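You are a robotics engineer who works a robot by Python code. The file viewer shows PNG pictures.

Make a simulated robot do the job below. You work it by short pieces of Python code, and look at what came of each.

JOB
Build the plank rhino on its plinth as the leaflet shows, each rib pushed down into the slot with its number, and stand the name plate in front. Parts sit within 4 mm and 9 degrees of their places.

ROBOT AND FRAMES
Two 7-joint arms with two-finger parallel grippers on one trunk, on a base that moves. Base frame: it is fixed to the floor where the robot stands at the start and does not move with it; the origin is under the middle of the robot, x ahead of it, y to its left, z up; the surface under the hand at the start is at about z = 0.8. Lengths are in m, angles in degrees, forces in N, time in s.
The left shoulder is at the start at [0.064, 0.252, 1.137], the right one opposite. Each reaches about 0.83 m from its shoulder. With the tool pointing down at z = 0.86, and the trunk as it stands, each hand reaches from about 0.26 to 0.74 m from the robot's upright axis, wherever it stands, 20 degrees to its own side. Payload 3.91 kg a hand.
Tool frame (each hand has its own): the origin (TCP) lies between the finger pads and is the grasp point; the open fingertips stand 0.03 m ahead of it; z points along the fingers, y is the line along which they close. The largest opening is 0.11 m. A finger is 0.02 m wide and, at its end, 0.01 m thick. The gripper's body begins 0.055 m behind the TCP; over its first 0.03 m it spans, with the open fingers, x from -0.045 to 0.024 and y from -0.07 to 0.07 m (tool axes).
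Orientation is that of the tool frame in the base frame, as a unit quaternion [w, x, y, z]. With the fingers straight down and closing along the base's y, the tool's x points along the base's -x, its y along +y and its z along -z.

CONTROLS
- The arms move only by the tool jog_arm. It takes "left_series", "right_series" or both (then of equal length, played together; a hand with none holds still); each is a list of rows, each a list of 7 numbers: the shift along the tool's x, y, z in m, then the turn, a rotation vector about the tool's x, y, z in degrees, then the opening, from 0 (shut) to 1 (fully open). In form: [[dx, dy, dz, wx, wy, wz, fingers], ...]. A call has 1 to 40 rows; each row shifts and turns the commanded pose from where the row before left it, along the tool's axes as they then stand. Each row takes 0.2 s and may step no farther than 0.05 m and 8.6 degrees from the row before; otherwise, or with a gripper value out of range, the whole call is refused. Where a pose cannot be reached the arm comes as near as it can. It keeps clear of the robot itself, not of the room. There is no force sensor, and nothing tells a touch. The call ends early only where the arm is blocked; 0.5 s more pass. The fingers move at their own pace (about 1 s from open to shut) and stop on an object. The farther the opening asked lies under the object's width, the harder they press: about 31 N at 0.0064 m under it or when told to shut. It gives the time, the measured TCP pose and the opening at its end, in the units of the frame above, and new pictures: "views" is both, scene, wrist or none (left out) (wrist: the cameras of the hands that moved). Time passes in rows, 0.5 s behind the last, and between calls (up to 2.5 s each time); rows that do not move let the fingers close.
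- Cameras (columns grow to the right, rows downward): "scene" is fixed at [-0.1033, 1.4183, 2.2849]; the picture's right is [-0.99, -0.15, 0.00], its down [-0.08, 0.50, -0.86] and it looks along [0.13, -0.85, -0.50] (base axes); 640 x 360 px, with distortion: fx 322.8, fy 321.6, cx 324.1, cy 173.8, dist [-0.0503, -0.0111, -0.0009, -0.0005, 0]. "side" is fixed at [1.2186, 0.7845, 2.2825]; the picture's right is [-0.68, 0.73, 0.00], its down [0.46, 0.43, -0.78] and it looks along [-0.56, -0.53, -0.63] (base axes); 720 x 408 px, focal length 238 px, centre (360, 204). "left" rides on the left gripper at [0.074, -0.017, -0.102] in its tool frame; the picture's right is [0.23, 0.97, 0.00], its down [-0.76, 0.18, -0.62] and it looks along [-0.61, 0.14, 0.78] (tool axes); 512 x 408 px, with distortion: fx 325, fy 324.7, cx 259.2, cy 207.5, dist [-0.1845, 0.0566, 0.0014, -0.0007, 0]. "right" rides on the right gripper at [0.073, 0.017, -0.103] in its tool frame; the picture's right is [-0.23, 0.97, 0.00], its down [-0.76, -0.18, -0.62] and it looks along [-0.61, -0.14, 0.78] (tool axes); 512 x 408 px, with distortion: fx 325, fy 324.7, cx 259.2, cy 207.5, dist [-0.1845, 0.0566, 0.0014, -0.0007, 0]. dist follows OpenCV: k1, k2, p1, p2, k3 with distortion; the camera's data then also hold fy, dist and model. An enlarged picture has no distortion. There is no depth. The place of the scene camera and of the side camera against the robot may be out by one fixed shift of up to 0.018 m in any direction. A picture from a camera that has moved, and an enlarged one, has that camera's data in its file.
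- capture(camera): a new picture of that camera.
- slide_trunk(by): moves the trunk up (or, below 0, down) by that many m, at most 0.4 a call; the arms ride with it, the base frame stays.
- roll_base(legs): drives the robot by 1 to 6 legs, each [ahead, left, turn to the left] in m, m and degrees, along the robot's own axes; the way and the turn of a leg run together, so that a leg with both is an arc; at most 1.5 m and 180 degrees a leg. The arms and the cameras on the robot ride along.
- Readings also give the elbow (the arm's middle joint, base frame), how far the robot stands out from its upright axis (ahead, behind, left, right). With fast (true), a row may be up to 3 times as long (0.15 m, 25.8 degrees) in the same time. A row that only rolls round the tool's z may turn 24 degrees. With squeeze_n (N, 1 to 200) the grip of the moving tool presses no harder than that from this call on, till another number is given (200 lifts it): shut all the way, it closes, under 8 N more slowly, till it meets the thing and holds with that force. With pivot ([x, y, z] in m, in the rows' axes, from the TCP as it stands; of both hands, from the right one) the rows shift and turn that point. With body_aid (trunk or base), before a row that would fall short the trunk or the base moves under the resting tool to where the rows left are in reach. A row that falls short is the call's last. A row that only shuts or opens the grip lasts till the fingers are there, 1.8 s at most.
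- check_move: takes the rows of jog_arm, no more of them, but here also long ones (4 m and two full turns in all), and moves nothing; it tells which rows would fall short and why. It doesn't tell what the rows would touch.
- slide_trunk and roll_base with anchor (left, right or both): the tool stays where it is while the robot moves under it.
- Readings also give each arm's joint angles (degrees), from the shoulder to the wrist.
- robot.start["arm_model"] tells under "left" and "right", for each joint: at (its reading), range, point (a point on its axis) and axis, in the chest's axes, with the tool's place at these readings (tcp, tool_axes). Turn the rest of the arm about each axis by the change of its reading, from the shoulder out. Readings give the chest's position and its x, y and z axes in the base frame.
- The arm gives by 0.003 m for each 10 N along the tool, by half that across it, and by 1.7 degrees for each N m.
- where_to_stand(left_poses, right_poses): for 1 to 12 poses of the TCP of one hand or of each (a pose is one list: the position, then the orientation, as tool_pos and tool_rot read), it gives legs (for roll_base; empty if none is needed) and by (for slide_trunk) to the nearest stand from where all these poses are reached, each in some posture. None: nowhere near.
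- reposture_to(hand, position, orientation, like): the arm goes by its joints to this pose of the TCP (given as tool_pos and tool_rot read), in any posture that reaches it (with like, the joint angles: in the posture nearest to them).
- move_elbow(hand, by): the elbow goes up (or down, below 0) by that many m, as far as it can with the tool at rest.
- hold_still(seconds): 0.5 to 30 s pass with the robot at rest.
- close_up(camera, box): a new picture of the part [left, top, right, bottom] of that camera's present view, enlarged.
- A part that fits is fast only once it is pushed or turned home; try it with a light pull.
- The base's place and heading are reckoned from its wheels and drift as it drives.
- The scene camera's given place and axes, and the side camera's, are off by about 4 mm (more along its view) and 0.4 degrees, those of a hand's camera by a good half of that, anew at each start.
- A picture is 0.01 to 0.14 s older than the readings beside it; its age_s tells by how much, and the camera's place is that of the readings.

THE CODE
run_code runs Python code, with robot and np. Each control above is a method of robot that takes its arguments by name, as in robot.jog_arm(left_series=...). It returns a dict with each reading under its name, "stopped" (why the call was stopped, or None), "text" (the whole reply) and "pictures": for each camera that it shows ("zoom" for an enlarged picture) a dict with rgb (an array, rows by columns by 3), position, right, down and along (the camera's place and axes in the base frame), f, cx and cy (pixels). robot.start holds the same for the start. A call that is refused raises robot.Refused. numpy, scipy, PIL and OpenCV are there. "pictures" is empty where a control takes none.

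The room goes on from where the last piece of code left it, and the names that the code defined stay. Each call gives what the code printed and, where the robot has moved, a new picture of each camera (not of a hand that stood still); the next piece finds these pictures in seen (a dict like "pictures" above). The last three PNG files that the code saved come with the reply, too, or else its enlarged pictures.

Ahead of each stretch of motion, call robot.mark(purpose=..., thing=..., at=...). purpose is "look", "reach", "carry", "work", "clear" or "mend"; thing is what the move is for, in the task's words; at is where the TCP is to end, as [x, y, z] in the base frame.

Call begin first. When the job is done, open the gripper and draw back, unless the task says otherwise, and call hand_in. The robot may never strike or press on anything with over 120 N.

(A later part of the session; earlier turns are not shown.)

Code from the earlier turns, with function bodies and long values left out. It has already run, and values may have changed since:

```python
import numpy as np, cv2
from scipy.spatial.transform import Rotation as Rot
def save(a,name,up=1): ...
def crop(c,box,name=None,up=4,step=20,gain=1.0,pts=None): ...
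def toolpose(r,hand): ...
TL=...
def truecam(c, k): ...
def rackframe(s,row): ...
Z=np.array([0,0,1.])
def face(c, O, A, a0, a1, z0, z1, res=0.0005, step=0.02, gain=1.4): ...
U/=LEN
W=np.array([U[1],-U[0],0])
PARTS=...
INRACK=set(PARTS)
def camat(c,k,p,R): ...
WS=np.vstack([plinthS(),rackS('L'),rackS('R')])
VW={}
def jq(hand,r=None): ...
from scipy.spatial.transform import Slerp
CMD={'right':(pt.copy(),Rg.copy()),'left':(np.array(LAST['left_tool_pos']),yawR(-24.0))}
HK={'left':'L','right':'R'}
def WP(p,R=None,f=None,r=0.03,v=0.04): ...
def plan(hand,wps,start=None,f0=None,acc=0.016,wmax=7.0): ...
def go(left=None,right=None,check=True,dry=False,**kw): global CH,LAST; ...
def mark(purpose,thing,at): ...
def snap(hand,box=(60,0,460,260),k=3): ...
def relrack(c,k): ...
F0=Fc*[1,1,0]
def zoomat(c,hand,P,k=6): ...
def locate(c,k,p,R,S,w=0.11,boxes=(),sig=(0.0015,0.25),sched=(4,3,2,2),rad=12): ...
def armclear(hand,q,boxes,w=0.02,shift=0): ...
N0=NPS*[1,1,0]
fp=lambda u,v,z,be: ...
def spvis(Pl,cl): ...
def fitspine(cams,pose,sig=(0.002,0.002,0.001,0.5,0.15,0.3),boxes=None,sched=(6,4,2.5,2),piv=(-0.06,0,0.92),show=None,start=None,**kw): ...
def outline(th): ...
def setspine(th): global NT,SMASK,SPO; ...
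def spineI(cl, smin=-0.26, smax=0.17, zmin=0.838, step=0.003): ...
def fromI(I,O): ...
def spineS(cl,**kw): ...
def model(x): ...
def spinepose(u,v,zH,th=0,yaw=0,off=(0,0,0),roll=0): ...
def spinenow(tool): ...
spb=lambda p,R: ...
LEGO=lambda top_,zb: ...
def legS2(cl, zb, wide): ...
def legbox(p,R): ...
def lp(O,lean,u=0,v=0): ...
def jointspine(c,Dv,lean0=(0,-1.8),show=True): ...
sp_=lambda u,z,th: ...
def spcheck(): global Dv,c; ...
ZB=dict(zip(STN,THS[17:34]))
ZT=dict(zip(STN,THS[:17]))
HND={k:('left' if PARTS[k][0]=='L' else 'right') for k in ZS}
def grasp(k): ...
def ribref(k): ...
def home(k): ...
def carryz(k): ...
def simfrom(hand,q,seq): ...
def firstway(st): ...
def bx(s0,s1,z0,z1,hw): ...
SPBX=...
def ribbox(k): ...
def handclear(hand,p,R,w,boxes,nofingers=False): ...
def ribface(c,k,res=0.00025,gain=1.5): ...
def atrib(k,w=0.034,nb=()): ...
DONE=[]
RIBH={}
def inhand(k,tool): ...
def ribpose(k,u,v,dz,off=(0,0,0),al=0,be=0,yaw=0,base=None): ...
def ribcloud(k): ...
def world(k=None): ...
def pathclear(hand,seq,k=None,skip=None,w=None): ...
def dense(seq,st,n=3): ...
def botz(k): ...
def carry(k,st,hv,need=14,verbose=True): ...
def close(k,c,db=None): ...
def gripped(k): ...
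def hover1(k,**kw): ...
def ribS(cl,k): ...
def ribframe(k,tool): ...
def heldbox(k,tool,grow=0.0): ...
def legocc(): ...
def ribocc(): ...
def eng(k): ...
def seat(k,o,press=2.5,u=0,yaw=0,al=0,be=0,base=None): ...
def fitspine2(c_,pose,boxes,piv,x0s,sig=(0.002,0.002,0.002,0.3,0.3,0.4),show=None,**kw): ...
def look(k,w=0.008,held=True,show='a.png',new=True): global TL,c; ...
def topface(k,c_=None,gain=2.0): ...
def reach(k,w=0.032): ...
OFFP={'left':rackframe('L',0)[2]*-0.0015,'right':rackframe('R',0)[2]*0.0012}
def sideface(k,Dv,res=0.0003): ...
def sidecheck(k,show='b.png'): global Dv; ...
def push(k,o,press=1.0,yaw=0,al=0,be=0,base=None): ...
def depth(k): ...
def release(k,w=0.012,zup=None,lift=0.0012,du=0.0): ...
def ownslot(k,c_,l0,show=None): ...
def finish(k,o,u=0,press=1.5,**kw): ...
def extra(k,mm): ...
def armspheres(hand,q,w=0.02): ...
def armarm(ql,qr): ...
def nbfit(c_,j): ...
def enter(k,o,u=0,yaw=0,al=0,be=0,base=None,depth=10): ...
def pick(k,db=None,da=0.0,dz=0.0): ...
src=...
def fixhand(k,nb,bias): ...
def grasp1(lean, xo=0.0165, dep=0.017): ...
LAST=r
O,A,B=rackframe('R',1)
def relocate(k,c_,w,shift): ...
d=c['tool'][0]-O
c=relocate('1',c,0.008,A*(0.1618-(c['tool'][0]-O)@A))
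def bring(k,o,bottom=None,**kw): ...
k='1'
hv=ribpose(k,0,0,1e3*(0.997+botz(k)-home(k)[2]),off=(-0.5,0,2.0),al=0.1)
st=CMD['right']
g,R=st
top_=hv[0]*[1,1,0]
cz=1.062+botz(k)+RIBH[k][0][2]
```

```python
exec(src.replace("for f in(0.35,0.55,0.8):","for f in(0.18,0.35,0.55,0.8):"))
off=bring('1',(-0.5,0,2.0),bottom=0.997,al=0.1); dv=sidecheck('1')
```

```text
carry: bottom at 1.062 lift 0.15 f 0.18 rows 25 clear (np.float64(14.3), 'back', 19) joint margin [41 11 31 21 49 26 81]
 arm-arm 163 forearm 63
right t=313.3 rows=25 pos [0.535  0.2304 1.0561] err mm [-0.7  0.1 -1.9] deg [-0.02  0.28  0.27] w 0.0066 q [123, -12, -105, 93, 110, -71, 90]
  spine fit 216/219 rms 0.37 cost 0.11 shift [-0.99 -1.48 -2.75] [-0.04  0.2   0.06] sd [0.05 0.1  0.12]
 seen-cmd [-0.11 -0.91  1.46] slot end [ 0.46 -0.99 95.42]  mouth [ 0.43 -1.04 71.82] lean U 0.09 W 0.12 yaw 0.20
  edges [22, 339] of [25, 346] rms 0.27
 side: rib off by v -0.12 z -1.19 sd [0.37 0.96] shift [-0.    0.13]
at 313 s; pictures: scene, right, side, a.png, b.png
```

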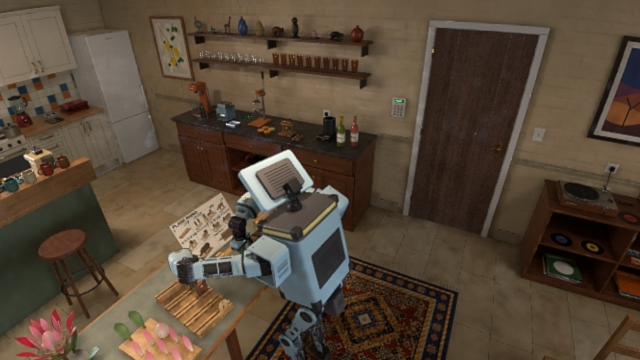

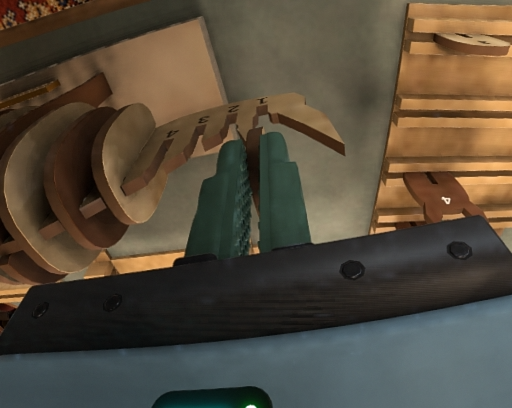

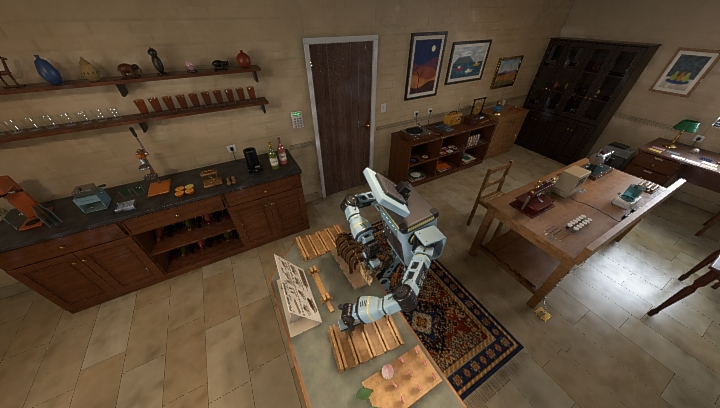

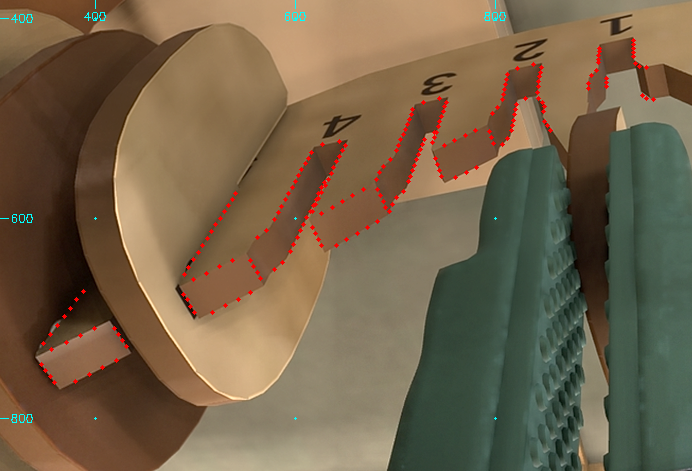

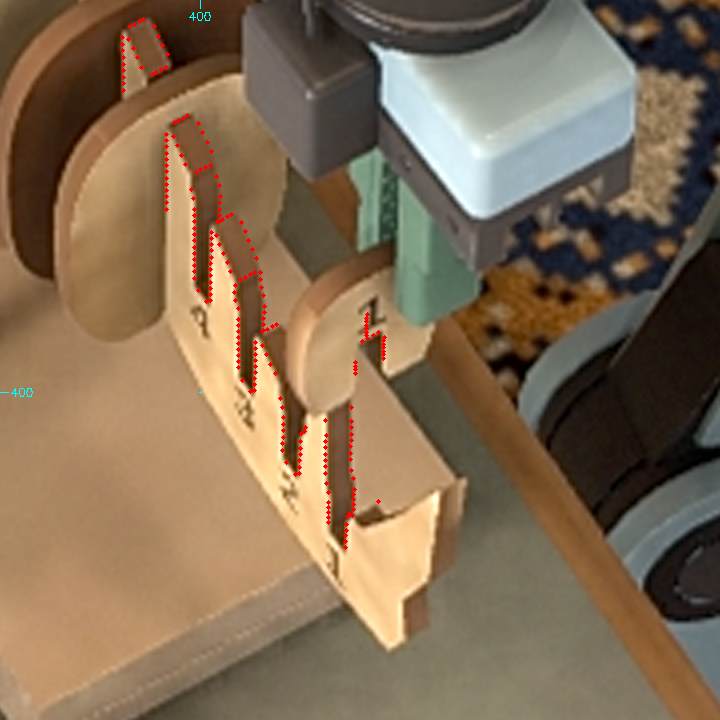

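```python
ct=camat(c,'R',*TL); save(face(ct,F0*[1,1,0]-W*0.004,U,0.13,0.22,0.90,1.03,res=0.0002,step=0.01,gain=1.6),'c.png')
def enter(k,o,u=0,yaw=0,al=0,be=0,base=None,depth=10):
    hand=HND[k]; f=lambda dz:ribpose(k,u,0,dz,off=o,yaw=yaw,al=al,be=be,base=base); e=eng(k); e0=ZT[k]-ZB[k]+botz(k)*1e3; el=min(botz(k)*1e3,ZT[k]-ZB[k])
    a=f(e0+5); a2=f(e0-8); b=f(e+3); d=f(max(el-depth,6)); pre=[]
    h=(CMD[hand][0][2]-a[0][2])*1e3
    if h>14: a0=f(e0+5+h-6); pre=[WP(a0[0],a0[1],v=0.005,r=0.001)]
    wps=pre+[WP(a[0],a[1],v=0.013 if pre else 0.005,r=0.0005),WP(a2[0],a2[1],v=0.008,r=0.001)]+([WP(b[0],b[1],v=0.02,r=0.001)] if e0-8>e+6 else [])+[WP(d[0],d[1],v=0.005)]
    go(**{hand:plan(hand,wps)}); ez=(toolpose(LAST,hand)[0]-CMD[hand][0])[2]*1e3; return ez
```

```text
at 313 s; pictures: c.png
```

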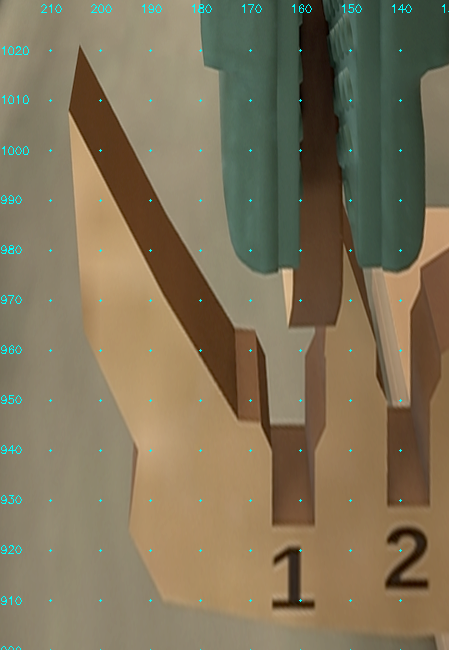

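```python
finish('1',(-0.3,-0.9,1.8),al=0.0,yaw=-0.1,press=0.8)
```

```text
right t=316.0 rows=11 pos [0.5364 0.2303 0.9689] err mm [-0.1  0.5 -3.7] deg [-0.18 -0.15 -0.08] w 0.0066 q [115, -16, -114, 91, 103, -63, 93]
  spine fit 86/87 rms 0.23 cost 0.10 shift [-1.53 -2.35 -2.81] [0.05 0.11 0.04] sd [0.21 0.38 0.33]
 seen-cmd [-0.16 -1.06  0.56] slot end [0.12 0.06 9.25]  mouth [  0.14   0.19 -14.35] lean U -0.04 W -0.32 yaw -0.23
right t=317.1 rows=3 pos [0.5359 0.2297 0.9607] err mm [-0.6 -0.1 -1.9] deg [-0.18 -0.15 -0.08] w 0.0066 q [114, -16, -114, 91, 102, -63, 93]
  spine fit 65/67 rms 0.35 cost 0.12 shift [-0.03 -2.8  -1.81] [-0.04  0.17 -0.02] sd [0.25 0.45 0.42]
 seen-cmd [-0.58 -1.34  1.67] slot end [-0.24 -0.27  0.39]  mouth [ -0.21  -0.16 -23.21] lean U -0.09 W -0.25 yaw -0.19
 depth 0.39 load 1.1 mm
at 317 s; pictures: scene, right, side, a.png
```

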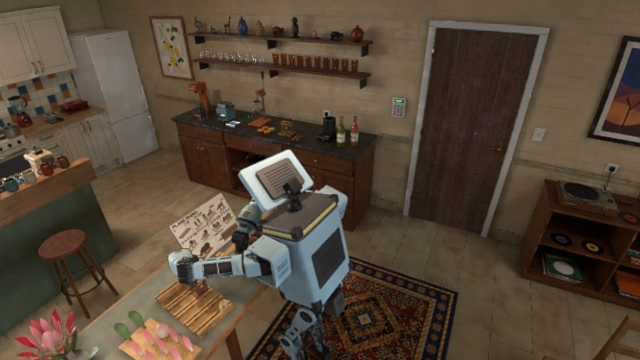

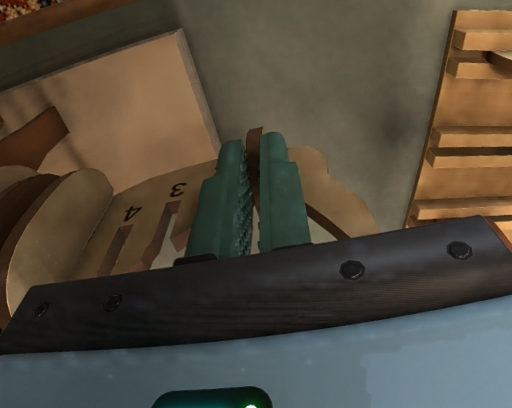

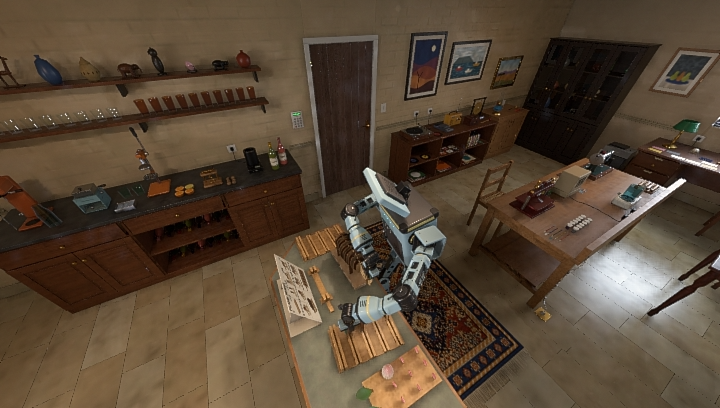

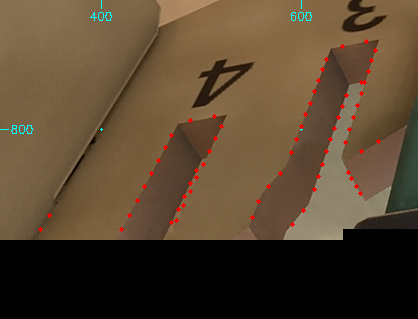

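```python
release('1',lift=0.001,zup=1.05)
DONE.remove('1'); off=look('1',w=0.012,held=False); DONE.append('1')
st=CMD['right']; pe=F0*[1,1,0]+U*-0.33+W*-0.10+Z*1.10
dv_=(F0*[1,1,0]+U*-0.06+W*-0.02)-pe*[1,1,0]; dv_/=np.linalg.norm(dv_)
Re=np.c_[-dv_,np.cross(-Z,-dv_),-Z]@Rot.from_rotvec([0,np.radians(-22),0]).as_matrix(); print(Re[:,2],np.linalg.det(Re))
m=F0*[1,1,0]+U*0.06+W*-0.045+Z*1.115
seq=plan('right',[WP(st[0]*[1,1,0]+Z*1.10,st[1],r=0.04),WP(F0*[1,1,0]+U*-0.08+W*-0.045+Z*1.115,Slerp([0,1],Rot.from_matrix(np.array([st[1],Re])))(0.45).as_matrix(),0.05,r=0.1),WP(pe,Re)])
cl=pathclear('right',dense(seq,st)); Q,E,m_=simfrom('right',jq('right'),seq); print(cl,E,m_.round(),Q[-1].round(),min(v[1] for q in Q for v in armclear('right',q,world()).values()))
go(right=seq,dry=True)
```

```text
right t=318.9 rows=8 pos [0.5362 0.2293 1.0497] err mm [-0.3 -0.5 -0.3] deg [-0.18 -0.15 -0.08] w 0.0116 q [122, -12, -105, 93, 108, -71, 92]
  spine fit 225/232 rms 0.56 cost 0.19 shift [-0.36 -0.48 -2.58] [0.06 0.17 0.02] sd [0.06 0.11 0.12]
 seen-cmd [-0.54 -1.74  1.92][ 0.1989  0.3175 -0.9272] 1.0
(np.float64(10.8), 'horn', 0) 6.907418748759365e-07 [42. 11. 43.  3. 52. 32. 81.] [ 126.   95. -104.  132.  110.  -83.  -45.] 170
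17 every row is in reach
at 319 s; pictures: scene, right, side, a.png
```

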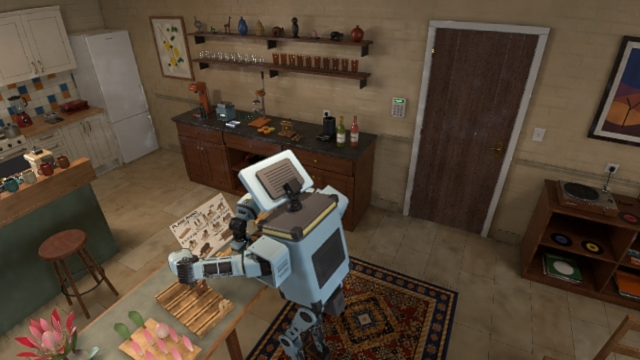

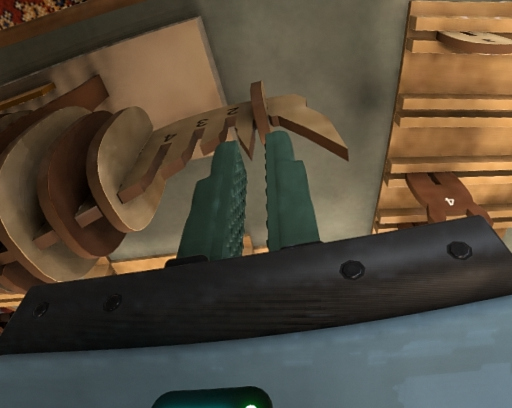

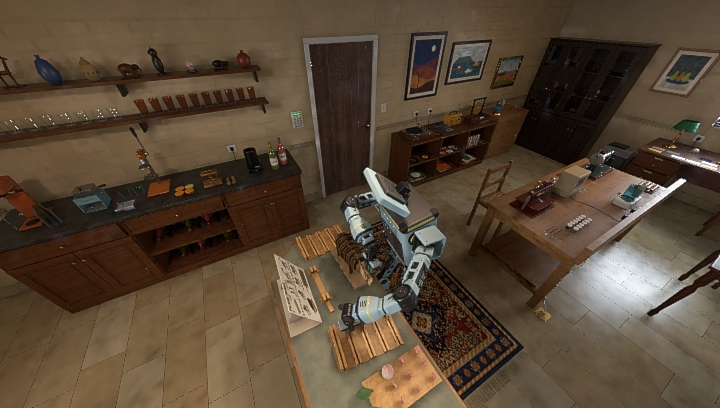

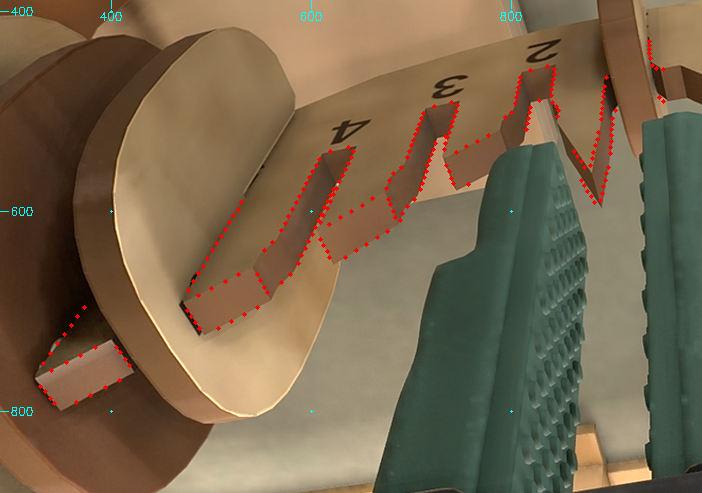

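```python
pe=F0*[1,1,0]+U*-0.35+W*-0.085+Z*1.10
seq=plan('right',[WP(st[0]*[1,1,0]+Z*1.10,st[1],r=0.04),WP(F0*[1,1,0]+U*-0.08+W*-0.03+Z*1.115,Slerp([0,1],Rot.from_matrix(np.array([st[1],Re])))(0.45).as_matrix(),0.05,r=0.1),WP(pe,Re)])
cl=pathclear('right',dense(seq,st)[4:]); Q,E,m_=simfrom('right',jq('right'),seq); print(cl,E,m_.round()); assert cl[0]>14 and E<5e-4
mark('clear','rib 1',pe); go(right=seq)
M=snap('right',(60,0,460,260)); cR=truecam(M,'R'); crop(cR,(0,0,cR['rgb'].shape[1],cR['rgb'].shape[0]),'c.png',up=1,step=400,gain=1.7)
c=pick('2',0.0024,-0.0006,0.0005); fixhand('2',('4',),0.4)
```

```text
(np.float64(29.5), 'F', 12) 7.431321202110104e-07 [43. 11. 43.  6. 52. 32. 81.]
right t=322.6 rows=17 pos [ 0.3341 -0.2434  1.0994] err mm [ 0.9  1.4 -0.6] deg [-0.15  0.2  -0.09] w 0.05 q [120, 94, -99, 126, 110, -83, -49]
 slot end in tool [17.66  0.   44.67] pitch -0.02
left t=323.3 rows=2 pos [0.8341 0.3329 0.8809] err mm [-3.   2.4 -0.6] deg [0.   0.   0.06] w 0.0069 q [101, 43, -118, 73, -82, 61, -63]
  edges [52] of [60] rms 0.46
  coarse [-9. 11.] shift mm [-1.22  0.79 -0.7 ] turn deg [-0.25 -0.24  0.13] sd [0.14 0.13 0.08] [0.1  0.09 0.04]
2 tool a 67.6 b -0.36 z 0.8818 tool z axis in A,B deg [-0.11  0.32] yaw 0.11
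 slot end in tool [16.77  0.   46.14] pitch -0.11
  rib 4 at a 49.60 b 0.18 dz -0.38 cost 0.41
 own (np.float64(1.0), np.float64(-0.15000000000000058)) corrections [0.6 1.1] -> [17.62  0.   46.14]
at 323 s; pictures: scene, right, left, side, c.png
```

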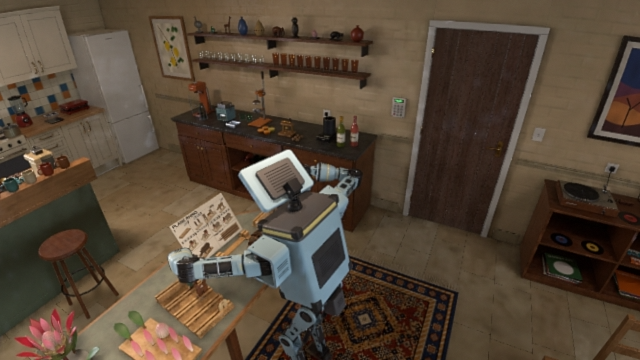

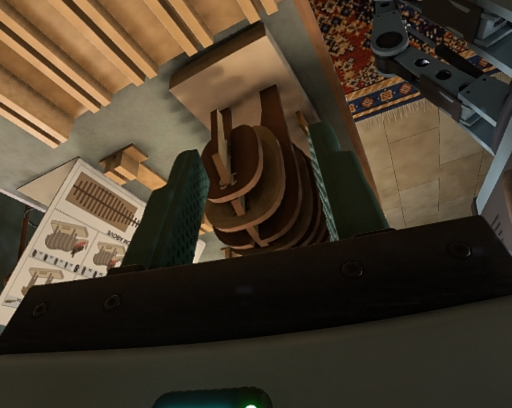

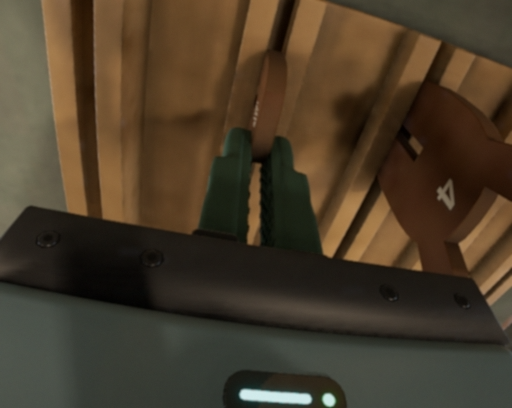

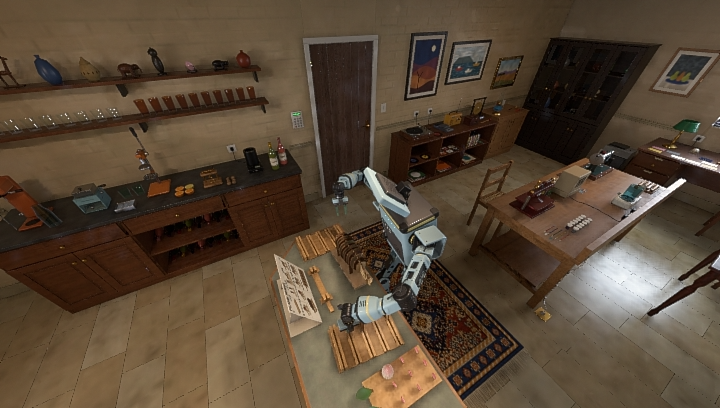

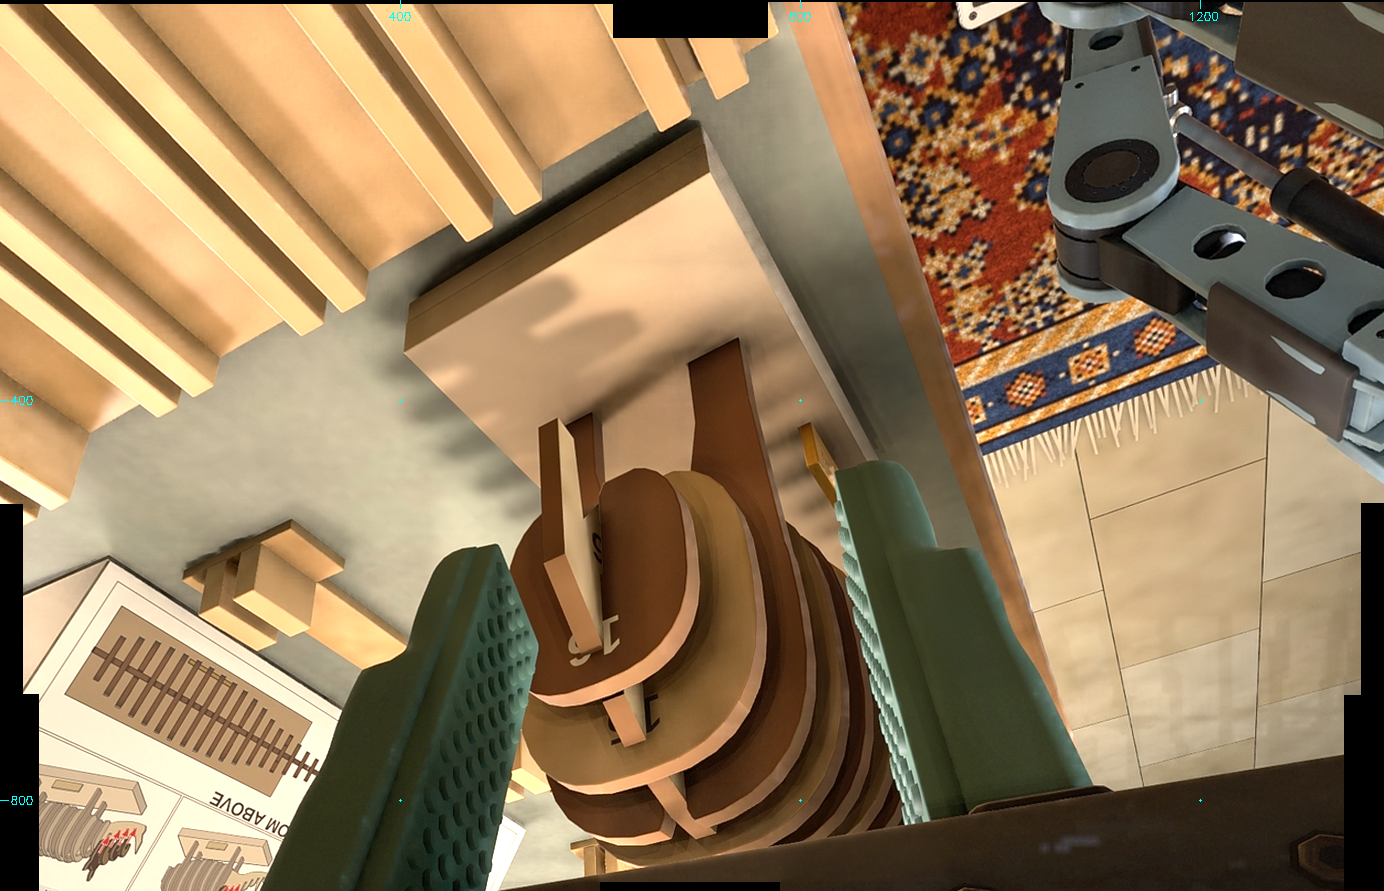

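```python
z_=zoomat(cR,'right',N0*[1,1,0]+Z*0.845-U*0.03); save(crop(z_,(0,0,512,408),None,up=2,step=600,gain=2.2),'c.png')
off=bring('2',(0.2,-2.0,3.0),bottom=0.997,yaw=-0.05)
```

```text
carry: bottom at 1.03 lift 0.07 f 0.8 rows 20 clear (np.float64(18.8), 'horn', 34) joint margin [43 58 29 19 81 34 76]
 arm-arm 413 forearm 124
left t=327.7 rows=20 pos [0.5634 0.1989 1.0706] err mm [-1.6  1.5  0.8] deg [-0.1   0.25 -0.02] w 0.0068 q [123, 35, -108, 125, -79, 76, -86]
  spine fit 191/194 rms 0.47 cost 0.19 shift [-1.65 -1.09 -2.44] [-0.04 -0.08 -0.06] sd [0.03 0.09 0.22]
 seen-cmd [ 0.99 -2.93  4.81] slot end [ 0.57 -1.14 99.94]  mouth [ 0.44 -1.28 70.24] lean U 0.24 W 0.26 yaw 0.04
at 328 s; pictures: scene, left, side, c.png, a.png
```

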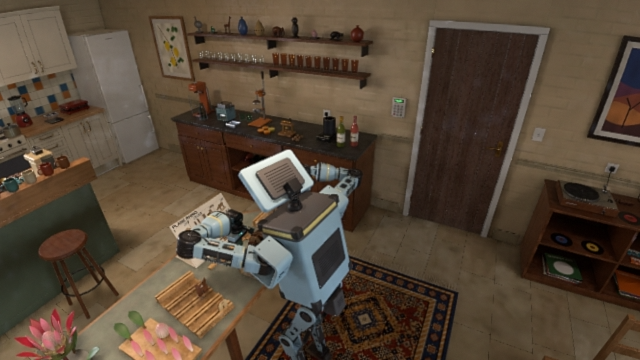

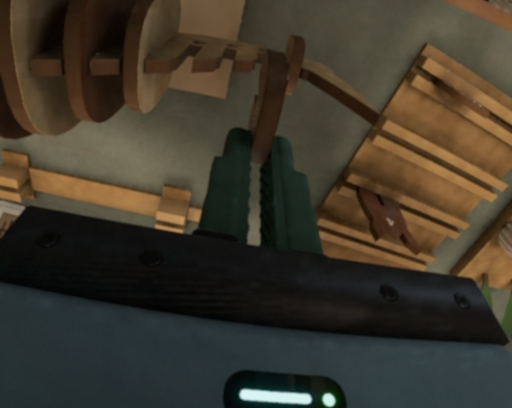

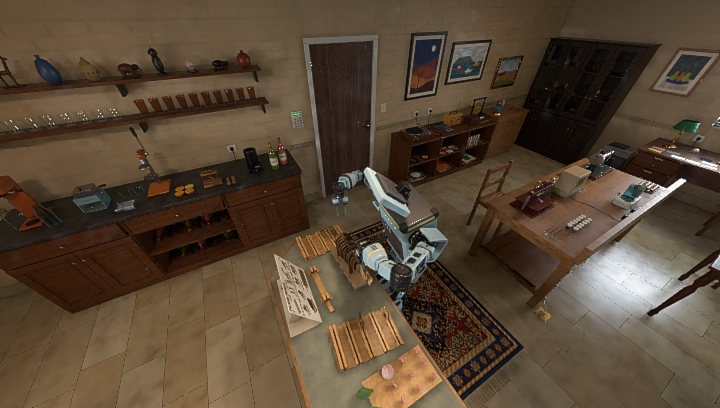

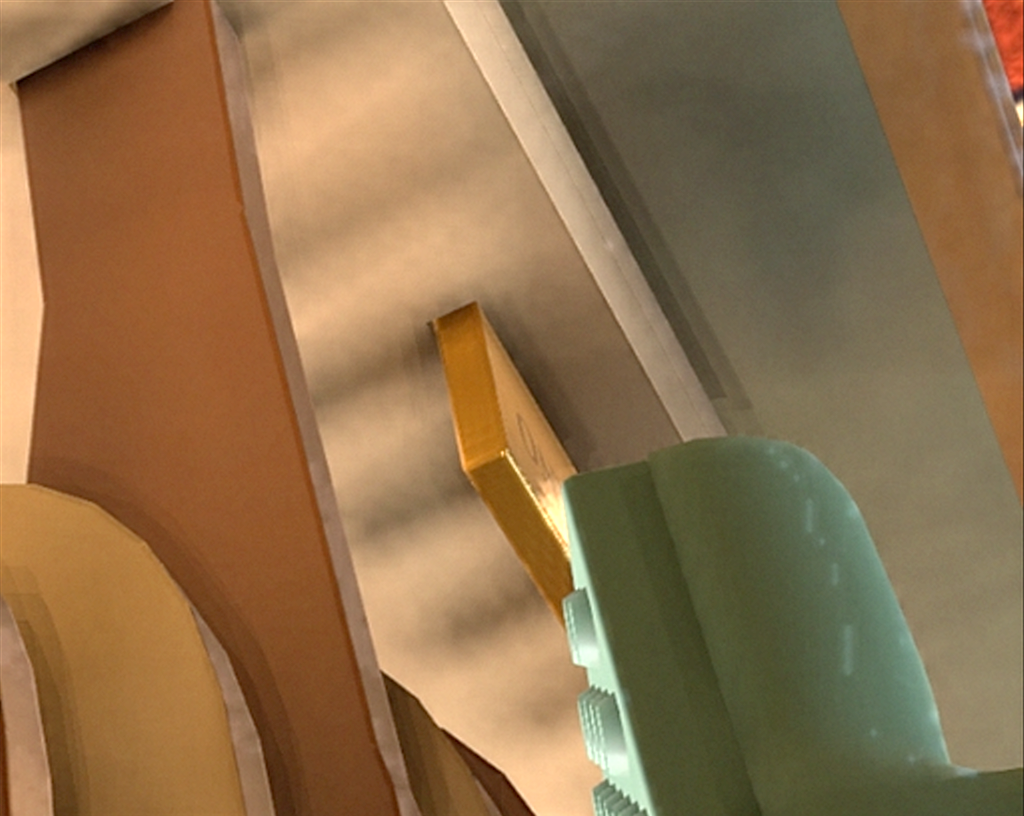

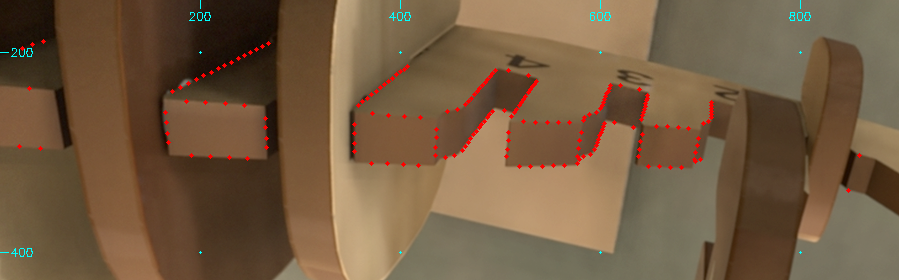

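```python
finish('2',(0.7,-2.7,4.0),yaw=-0.05,al=-0.1,press=1.0)
```

```text
left t=330.1 rows=11 pos [0.5635 0.1978 0.9857] err mm [-2.1  1.2 -0.9] deg [-0.13 -0.08  0.1 ] w 0.0068 q [115, 33, -114, 125, -92, 70, -82]
  spine fit 173/178 rms 0.66 cost 0.35 shift [-1.94 -0.43 -2.59] [-0.27  0.15  0.05] sd [0.03 0.04 0.08]
 seen-cmd [ 0.86 -2.49  3.65] slot end [ 0.18  0.14 15.54]  mouth [  0.25   0.09 -14.16] lean U -0.13 W 0.09 yaw -0.02
left t=331.2 rows=4 pos [0.5627 0.1978 0.9714] err mm [-2.9  1.2  1.3] deg [-0.13 -0.08  0.1 ] w 0.0068 q [113, 33, -115, 124, -94, 69, -81]
  spine fit 175/181 rms 0.71 cost 0.40 shift [-1.33 -0.78 -2.22] [-0.13 -0.03  0.11] sd [0.02 0.04 0.08]
 seen-cmd [ 0.61 -3.17  4.29] slot end [-0.11 -0.47 -0.36]  mouth [ -0.08  -0.47 -30.06] lean U -0.07 W -0.00 yaw -0.08
 depth -0.36 load 0.6 mm
at 331 s; pictures: scene, left, side, a.png
```

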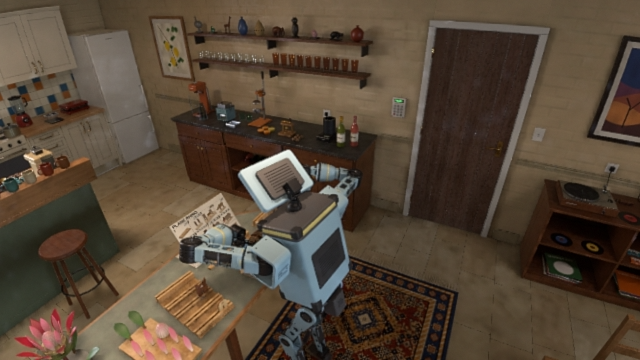

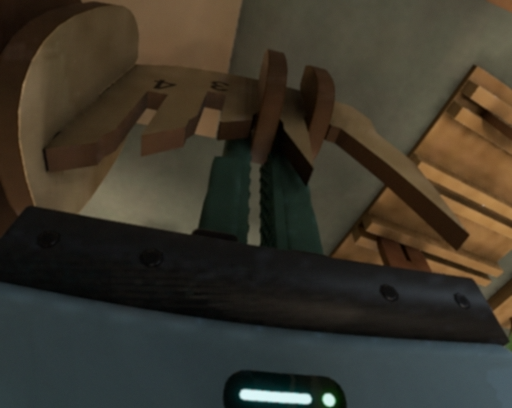

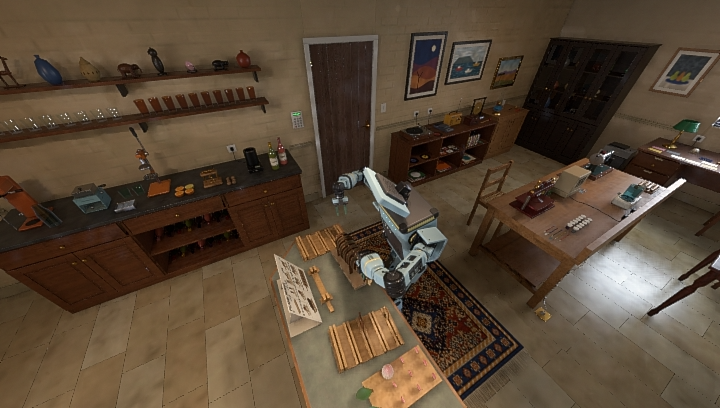

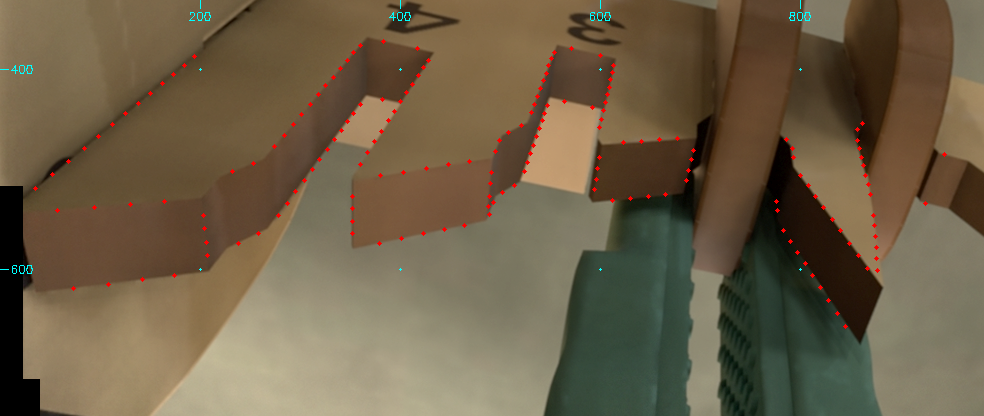

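```python
extra('2',0.8)
release('2',lift=0.0012,zup=1.06)
OFFP['left']=rackframe('L',0)[2]*-0.004+rackframe('L',0)[1]*0.001
seq=reach('3'); mark('reach','rib 3',seq[-1][0]); go(left=seq)
c=atrib('3',0.032,('4',)); an=[nbfit(c,'4')]
```

```text
left t=331.6 rows=1 pos [0.5627 0.1977 0.9713] err mm [-2.9  1.1  2. ] deg [-0.13 -0.08  0.1 ] w 0.0068 q [113, 33, -115, 124, -94, 69, -81]
  spine fit 174/181 rms 0.72 cost 0.38 shift [-1.4  -0.87 -2.46] [-0.24  0.06  0.05] sd [0.02 0.04 0.09]
 seen-cmd [ 0.61 -3.16  5.14] slot end [-0.08 -0.52 -0.29]  mouth [ -0.02  -0.56 -29.99] lean U -0.12 W 0.07 yaw -0.03
 depth -0.29
left t=333.7 rows=8 pos [0.5637 0.1976 1.0612] err mm [-1.9  1.   1.2] deg [-0.11  0.03 -0.02] w 0.0117 q [123, 35, -109, 126, -80, 75, -85]
 reach [1.06  0.938 0.55 ] rows 16 clear (np.float64(16.8), 'neck', 0) margin [42 59 14  6 53 38 88]
left t=337.3 rows=16 pos [0.6105 0.4359 0.8953] err mm [-3.2 -0.4  1.8] deg [-0.19 -0.12 -0.04] w 0.0317 q [104, 79, -123, 130, -112, 65, -36]
  edges [43] of [44] rms 0.60
  coarse [-5.  7.] shift mm [-0.56  0.12 -0.56] turn deg [0.03 0.12 0.04] sd [0.29 0.23 0.27] [0.17 0.21 0.06]
3 tool a 66.5 b 0.15 z 0.8943 tool z axis in A,B deg [-0.17 -0.04] yaw 0.02
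seen-cmd (tool axes) [ 0.18  3.85 -0.84]
  rib 4 at a 50.70 b 0.00 dz 0.00 cost 1.00
at 337 s; pictures: scene, left, side, a.png, b.png
```

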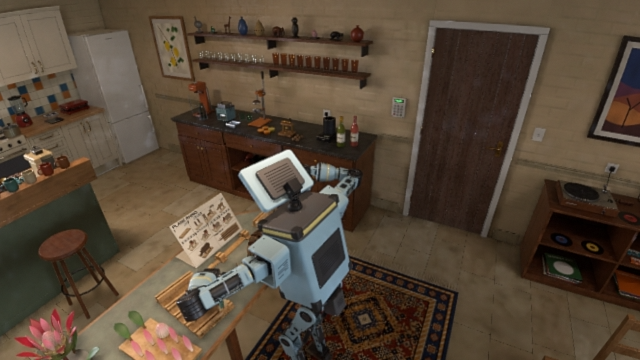

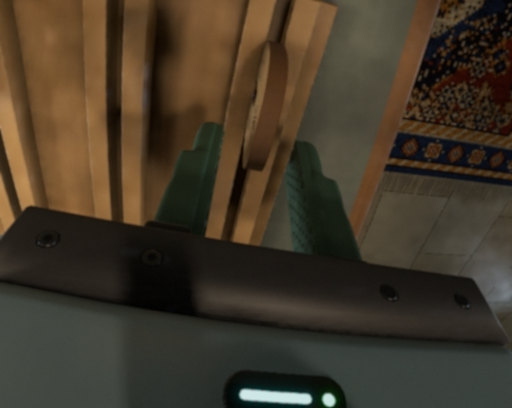

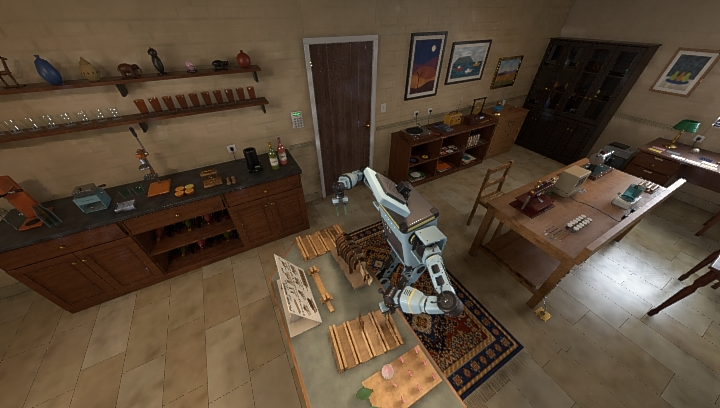

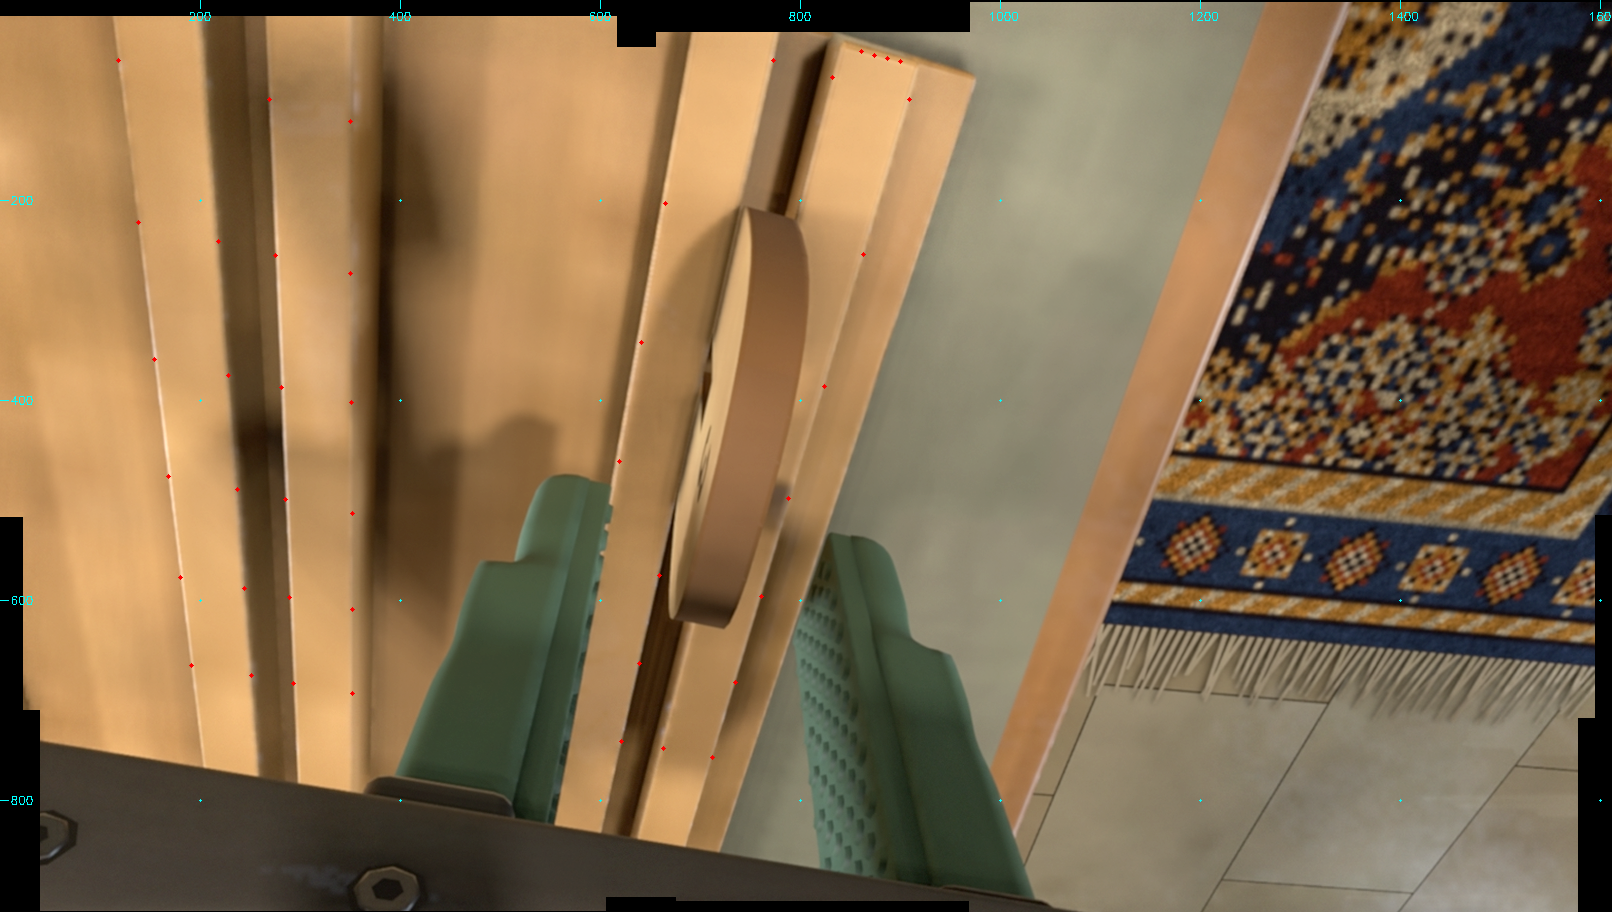

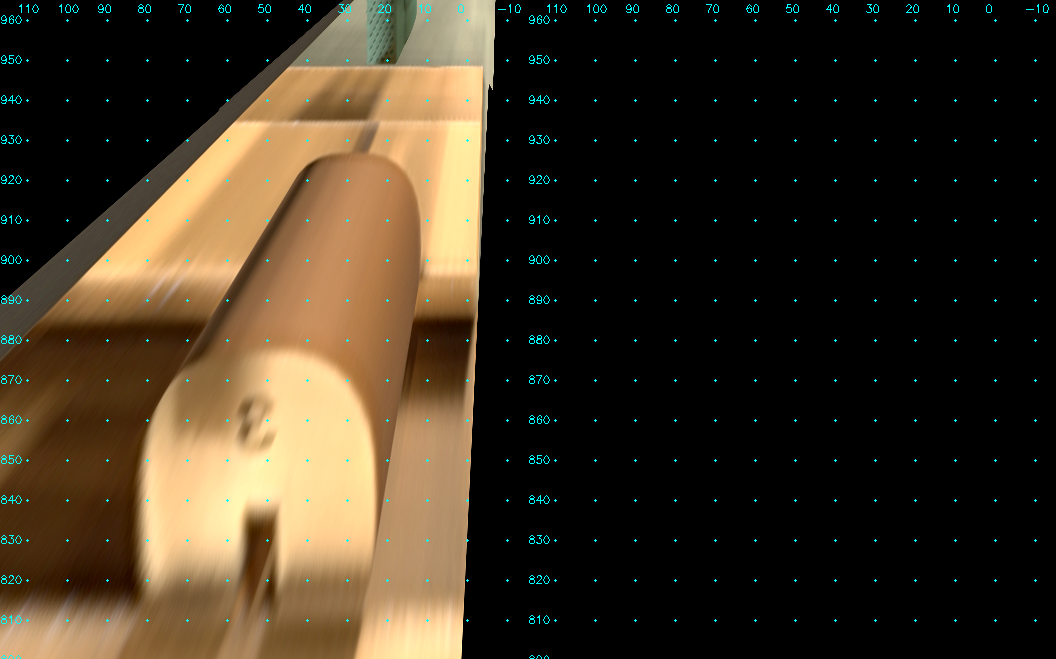

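```python
PARTS['3']=PARTS['3'][:2]+(50.1,PARTS['3'][3])
c=pick('3',0.0002,0.0006); fixhand('3',(),0.5)
off=bring('3',(0.7,-2.8,4.0),yaw=-0.05,al=-0.05)
```

```text
slot end in tool [16.28  0.   51.58] pitch -0.17
left t=338.3 rows=2 pos [0.6123 0.4375 0.8935] err mm [-1.8  0.7  0. ] deg [-0.19 -0.12 -0.04] w 0.0069 q [103, 79, -123, 129, -112, 65, -36]
  edges [36] of [37] rms 0.53
  coarse [-8.  3.] shift mm [-1.07  0.04 -0.34] turn deg [ 0.01  0.09 -0.12] sd [0.27 0.24 0.3 ] [0.19 0.19 0.08]
3 tool a 67.8 b 0.46 z 0.8937 tool z axis in A,B deg [-0.09 -0.04] yaw -0.13
 slot end in tool [17.58  0.   50.9 ] pitch -0.09
 own (np.float64(0.5), np.float64(-6.661338147750939e-16)) corrections [0. 0.] -> [17.58  0.   50.9 ]
 carry: bottom at 1.045 lift 0.07 f 0.55 rows 21 clear (np.float64(20.3), 'horn', 24) joint margin [44 55 24  6 53 28 87]
 arm-arm 390 forearm 144
left t=342.9 rows=21 pos [0.5571 0.1751 1.0668] err mm [-2.3  0.6  2.5] deg [-0.28  0.08  0.21] w 0.0069 q [117, 32, -101, 123, -82, 80, -82]
  spine fit 197/198 rms 0.61 cost 0.28 shift [ 0.11 -0.69 -0.9 ] [-0.17 -0.09  0.01] sd [0.03 0.04 0.12]
 seen-cmd [ 0.63 -3.13  4.41] slot end [-0.36 -0.51 80.32]  mouth [-0.49 -0.65 43.52] lean U 0.21 W 0.21 yaw 0.13
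at 343 s; pictures: scene, left, side, a.png
```

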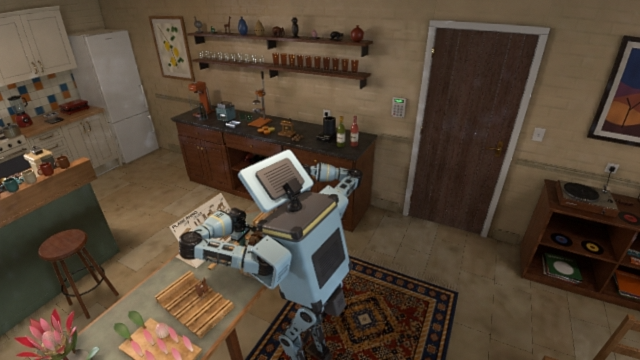

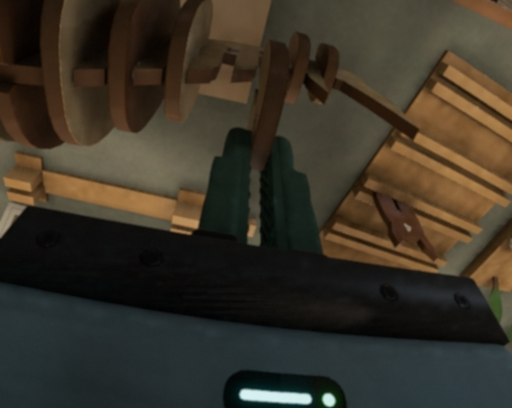

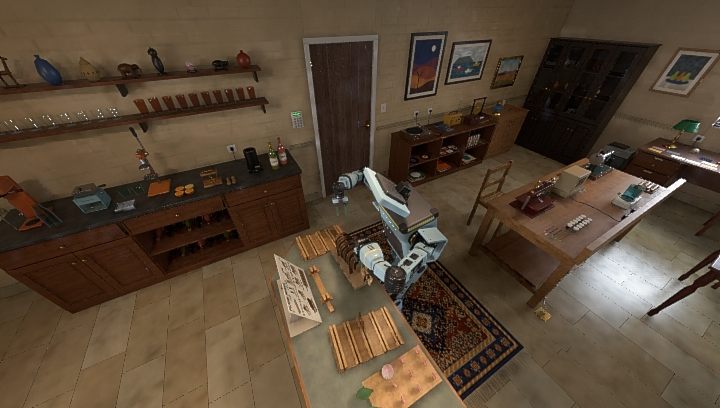

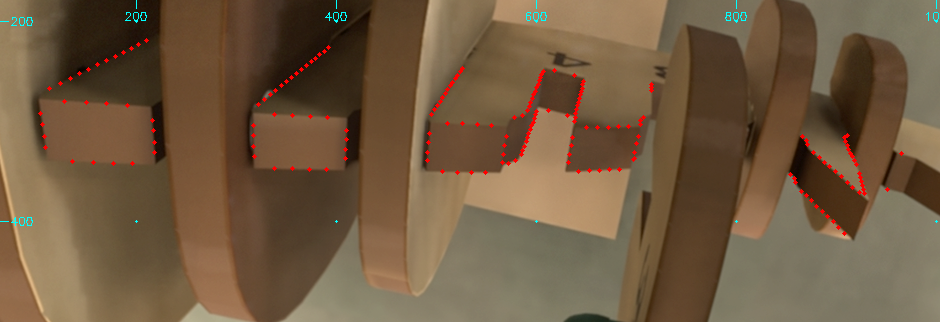

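```python
finish('3',(0.65,-3.0,4.0),u=-0.3,yaw=-0.1,al=-0.1,press=1.3)
def rf(c_,k,z1=0.94):
    s,row,a,zt=PARTS[k]; O,A,B=rackframe(s,row); sg=np.sign((c_['position']-O)@B)
    return face(c_,O+B*sg*0.004,A,a/1000-0.05,a/1000+0.05,0.81,z1,res=0.0002,step=0.01,gain=2.0)
M=snap('left',(300,100,512,300)); cc=truecam(M,'L'); cc=camat(cc,'L',*TL)
save(np.hstack([rf(cc,'4'),rf(VW['L4'],'4'),rf(VW['h2'],'4')]),'c.png')
```

```text
left t=345.3 rows=9 pos [0.5572 0.1754 1.008 ] err mm [-2.3  1.3  0.5] deg [-0.33  0.09  0.26] w 0.0069 q [112, 31, -106, 123, -90, 76, -81]
  spine fit 175/179 rms 0.69 cost 0.36 shift [-0.62 -1.89 -2.62] [-0.35  0.   -0.01] sd [0.02 0.04 0.09]
 seen-cmd [ 1.06 -3.39  3.95] slot end [-0.26 -0.6  23.07]  mouth [ -0.39  -0.75 -13.73] lean U 0.21 W 0.23 yaw 0.20
left t=346.4 rows=4 pos [0.5576 0.1752 0.9855] err mm [-2.   0.8  2.3] deg [-0.41  0.33  0.26] w 0.0069 q [109, 31, -108, 122, -94, 74, -81]
  spine fit 171/174 rms 0.73 cost 0.35 shift [-1.44 -0.41 -2.71] [-0.37 -0.01 -0.05] sd [0.02 0.03 0.07]
 seen-cmd [ 1.14 -3.21  5.49] slot end [ 0.08 -0.53  0.35]  mouth [ -0.08  -0.76 -36.45] lean U 0.25 W 0.36 yaw 0.21
 depth 0.35 load 1.5 mm
at 346 s; pictures: scene, left, side, a.png, c.png
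```

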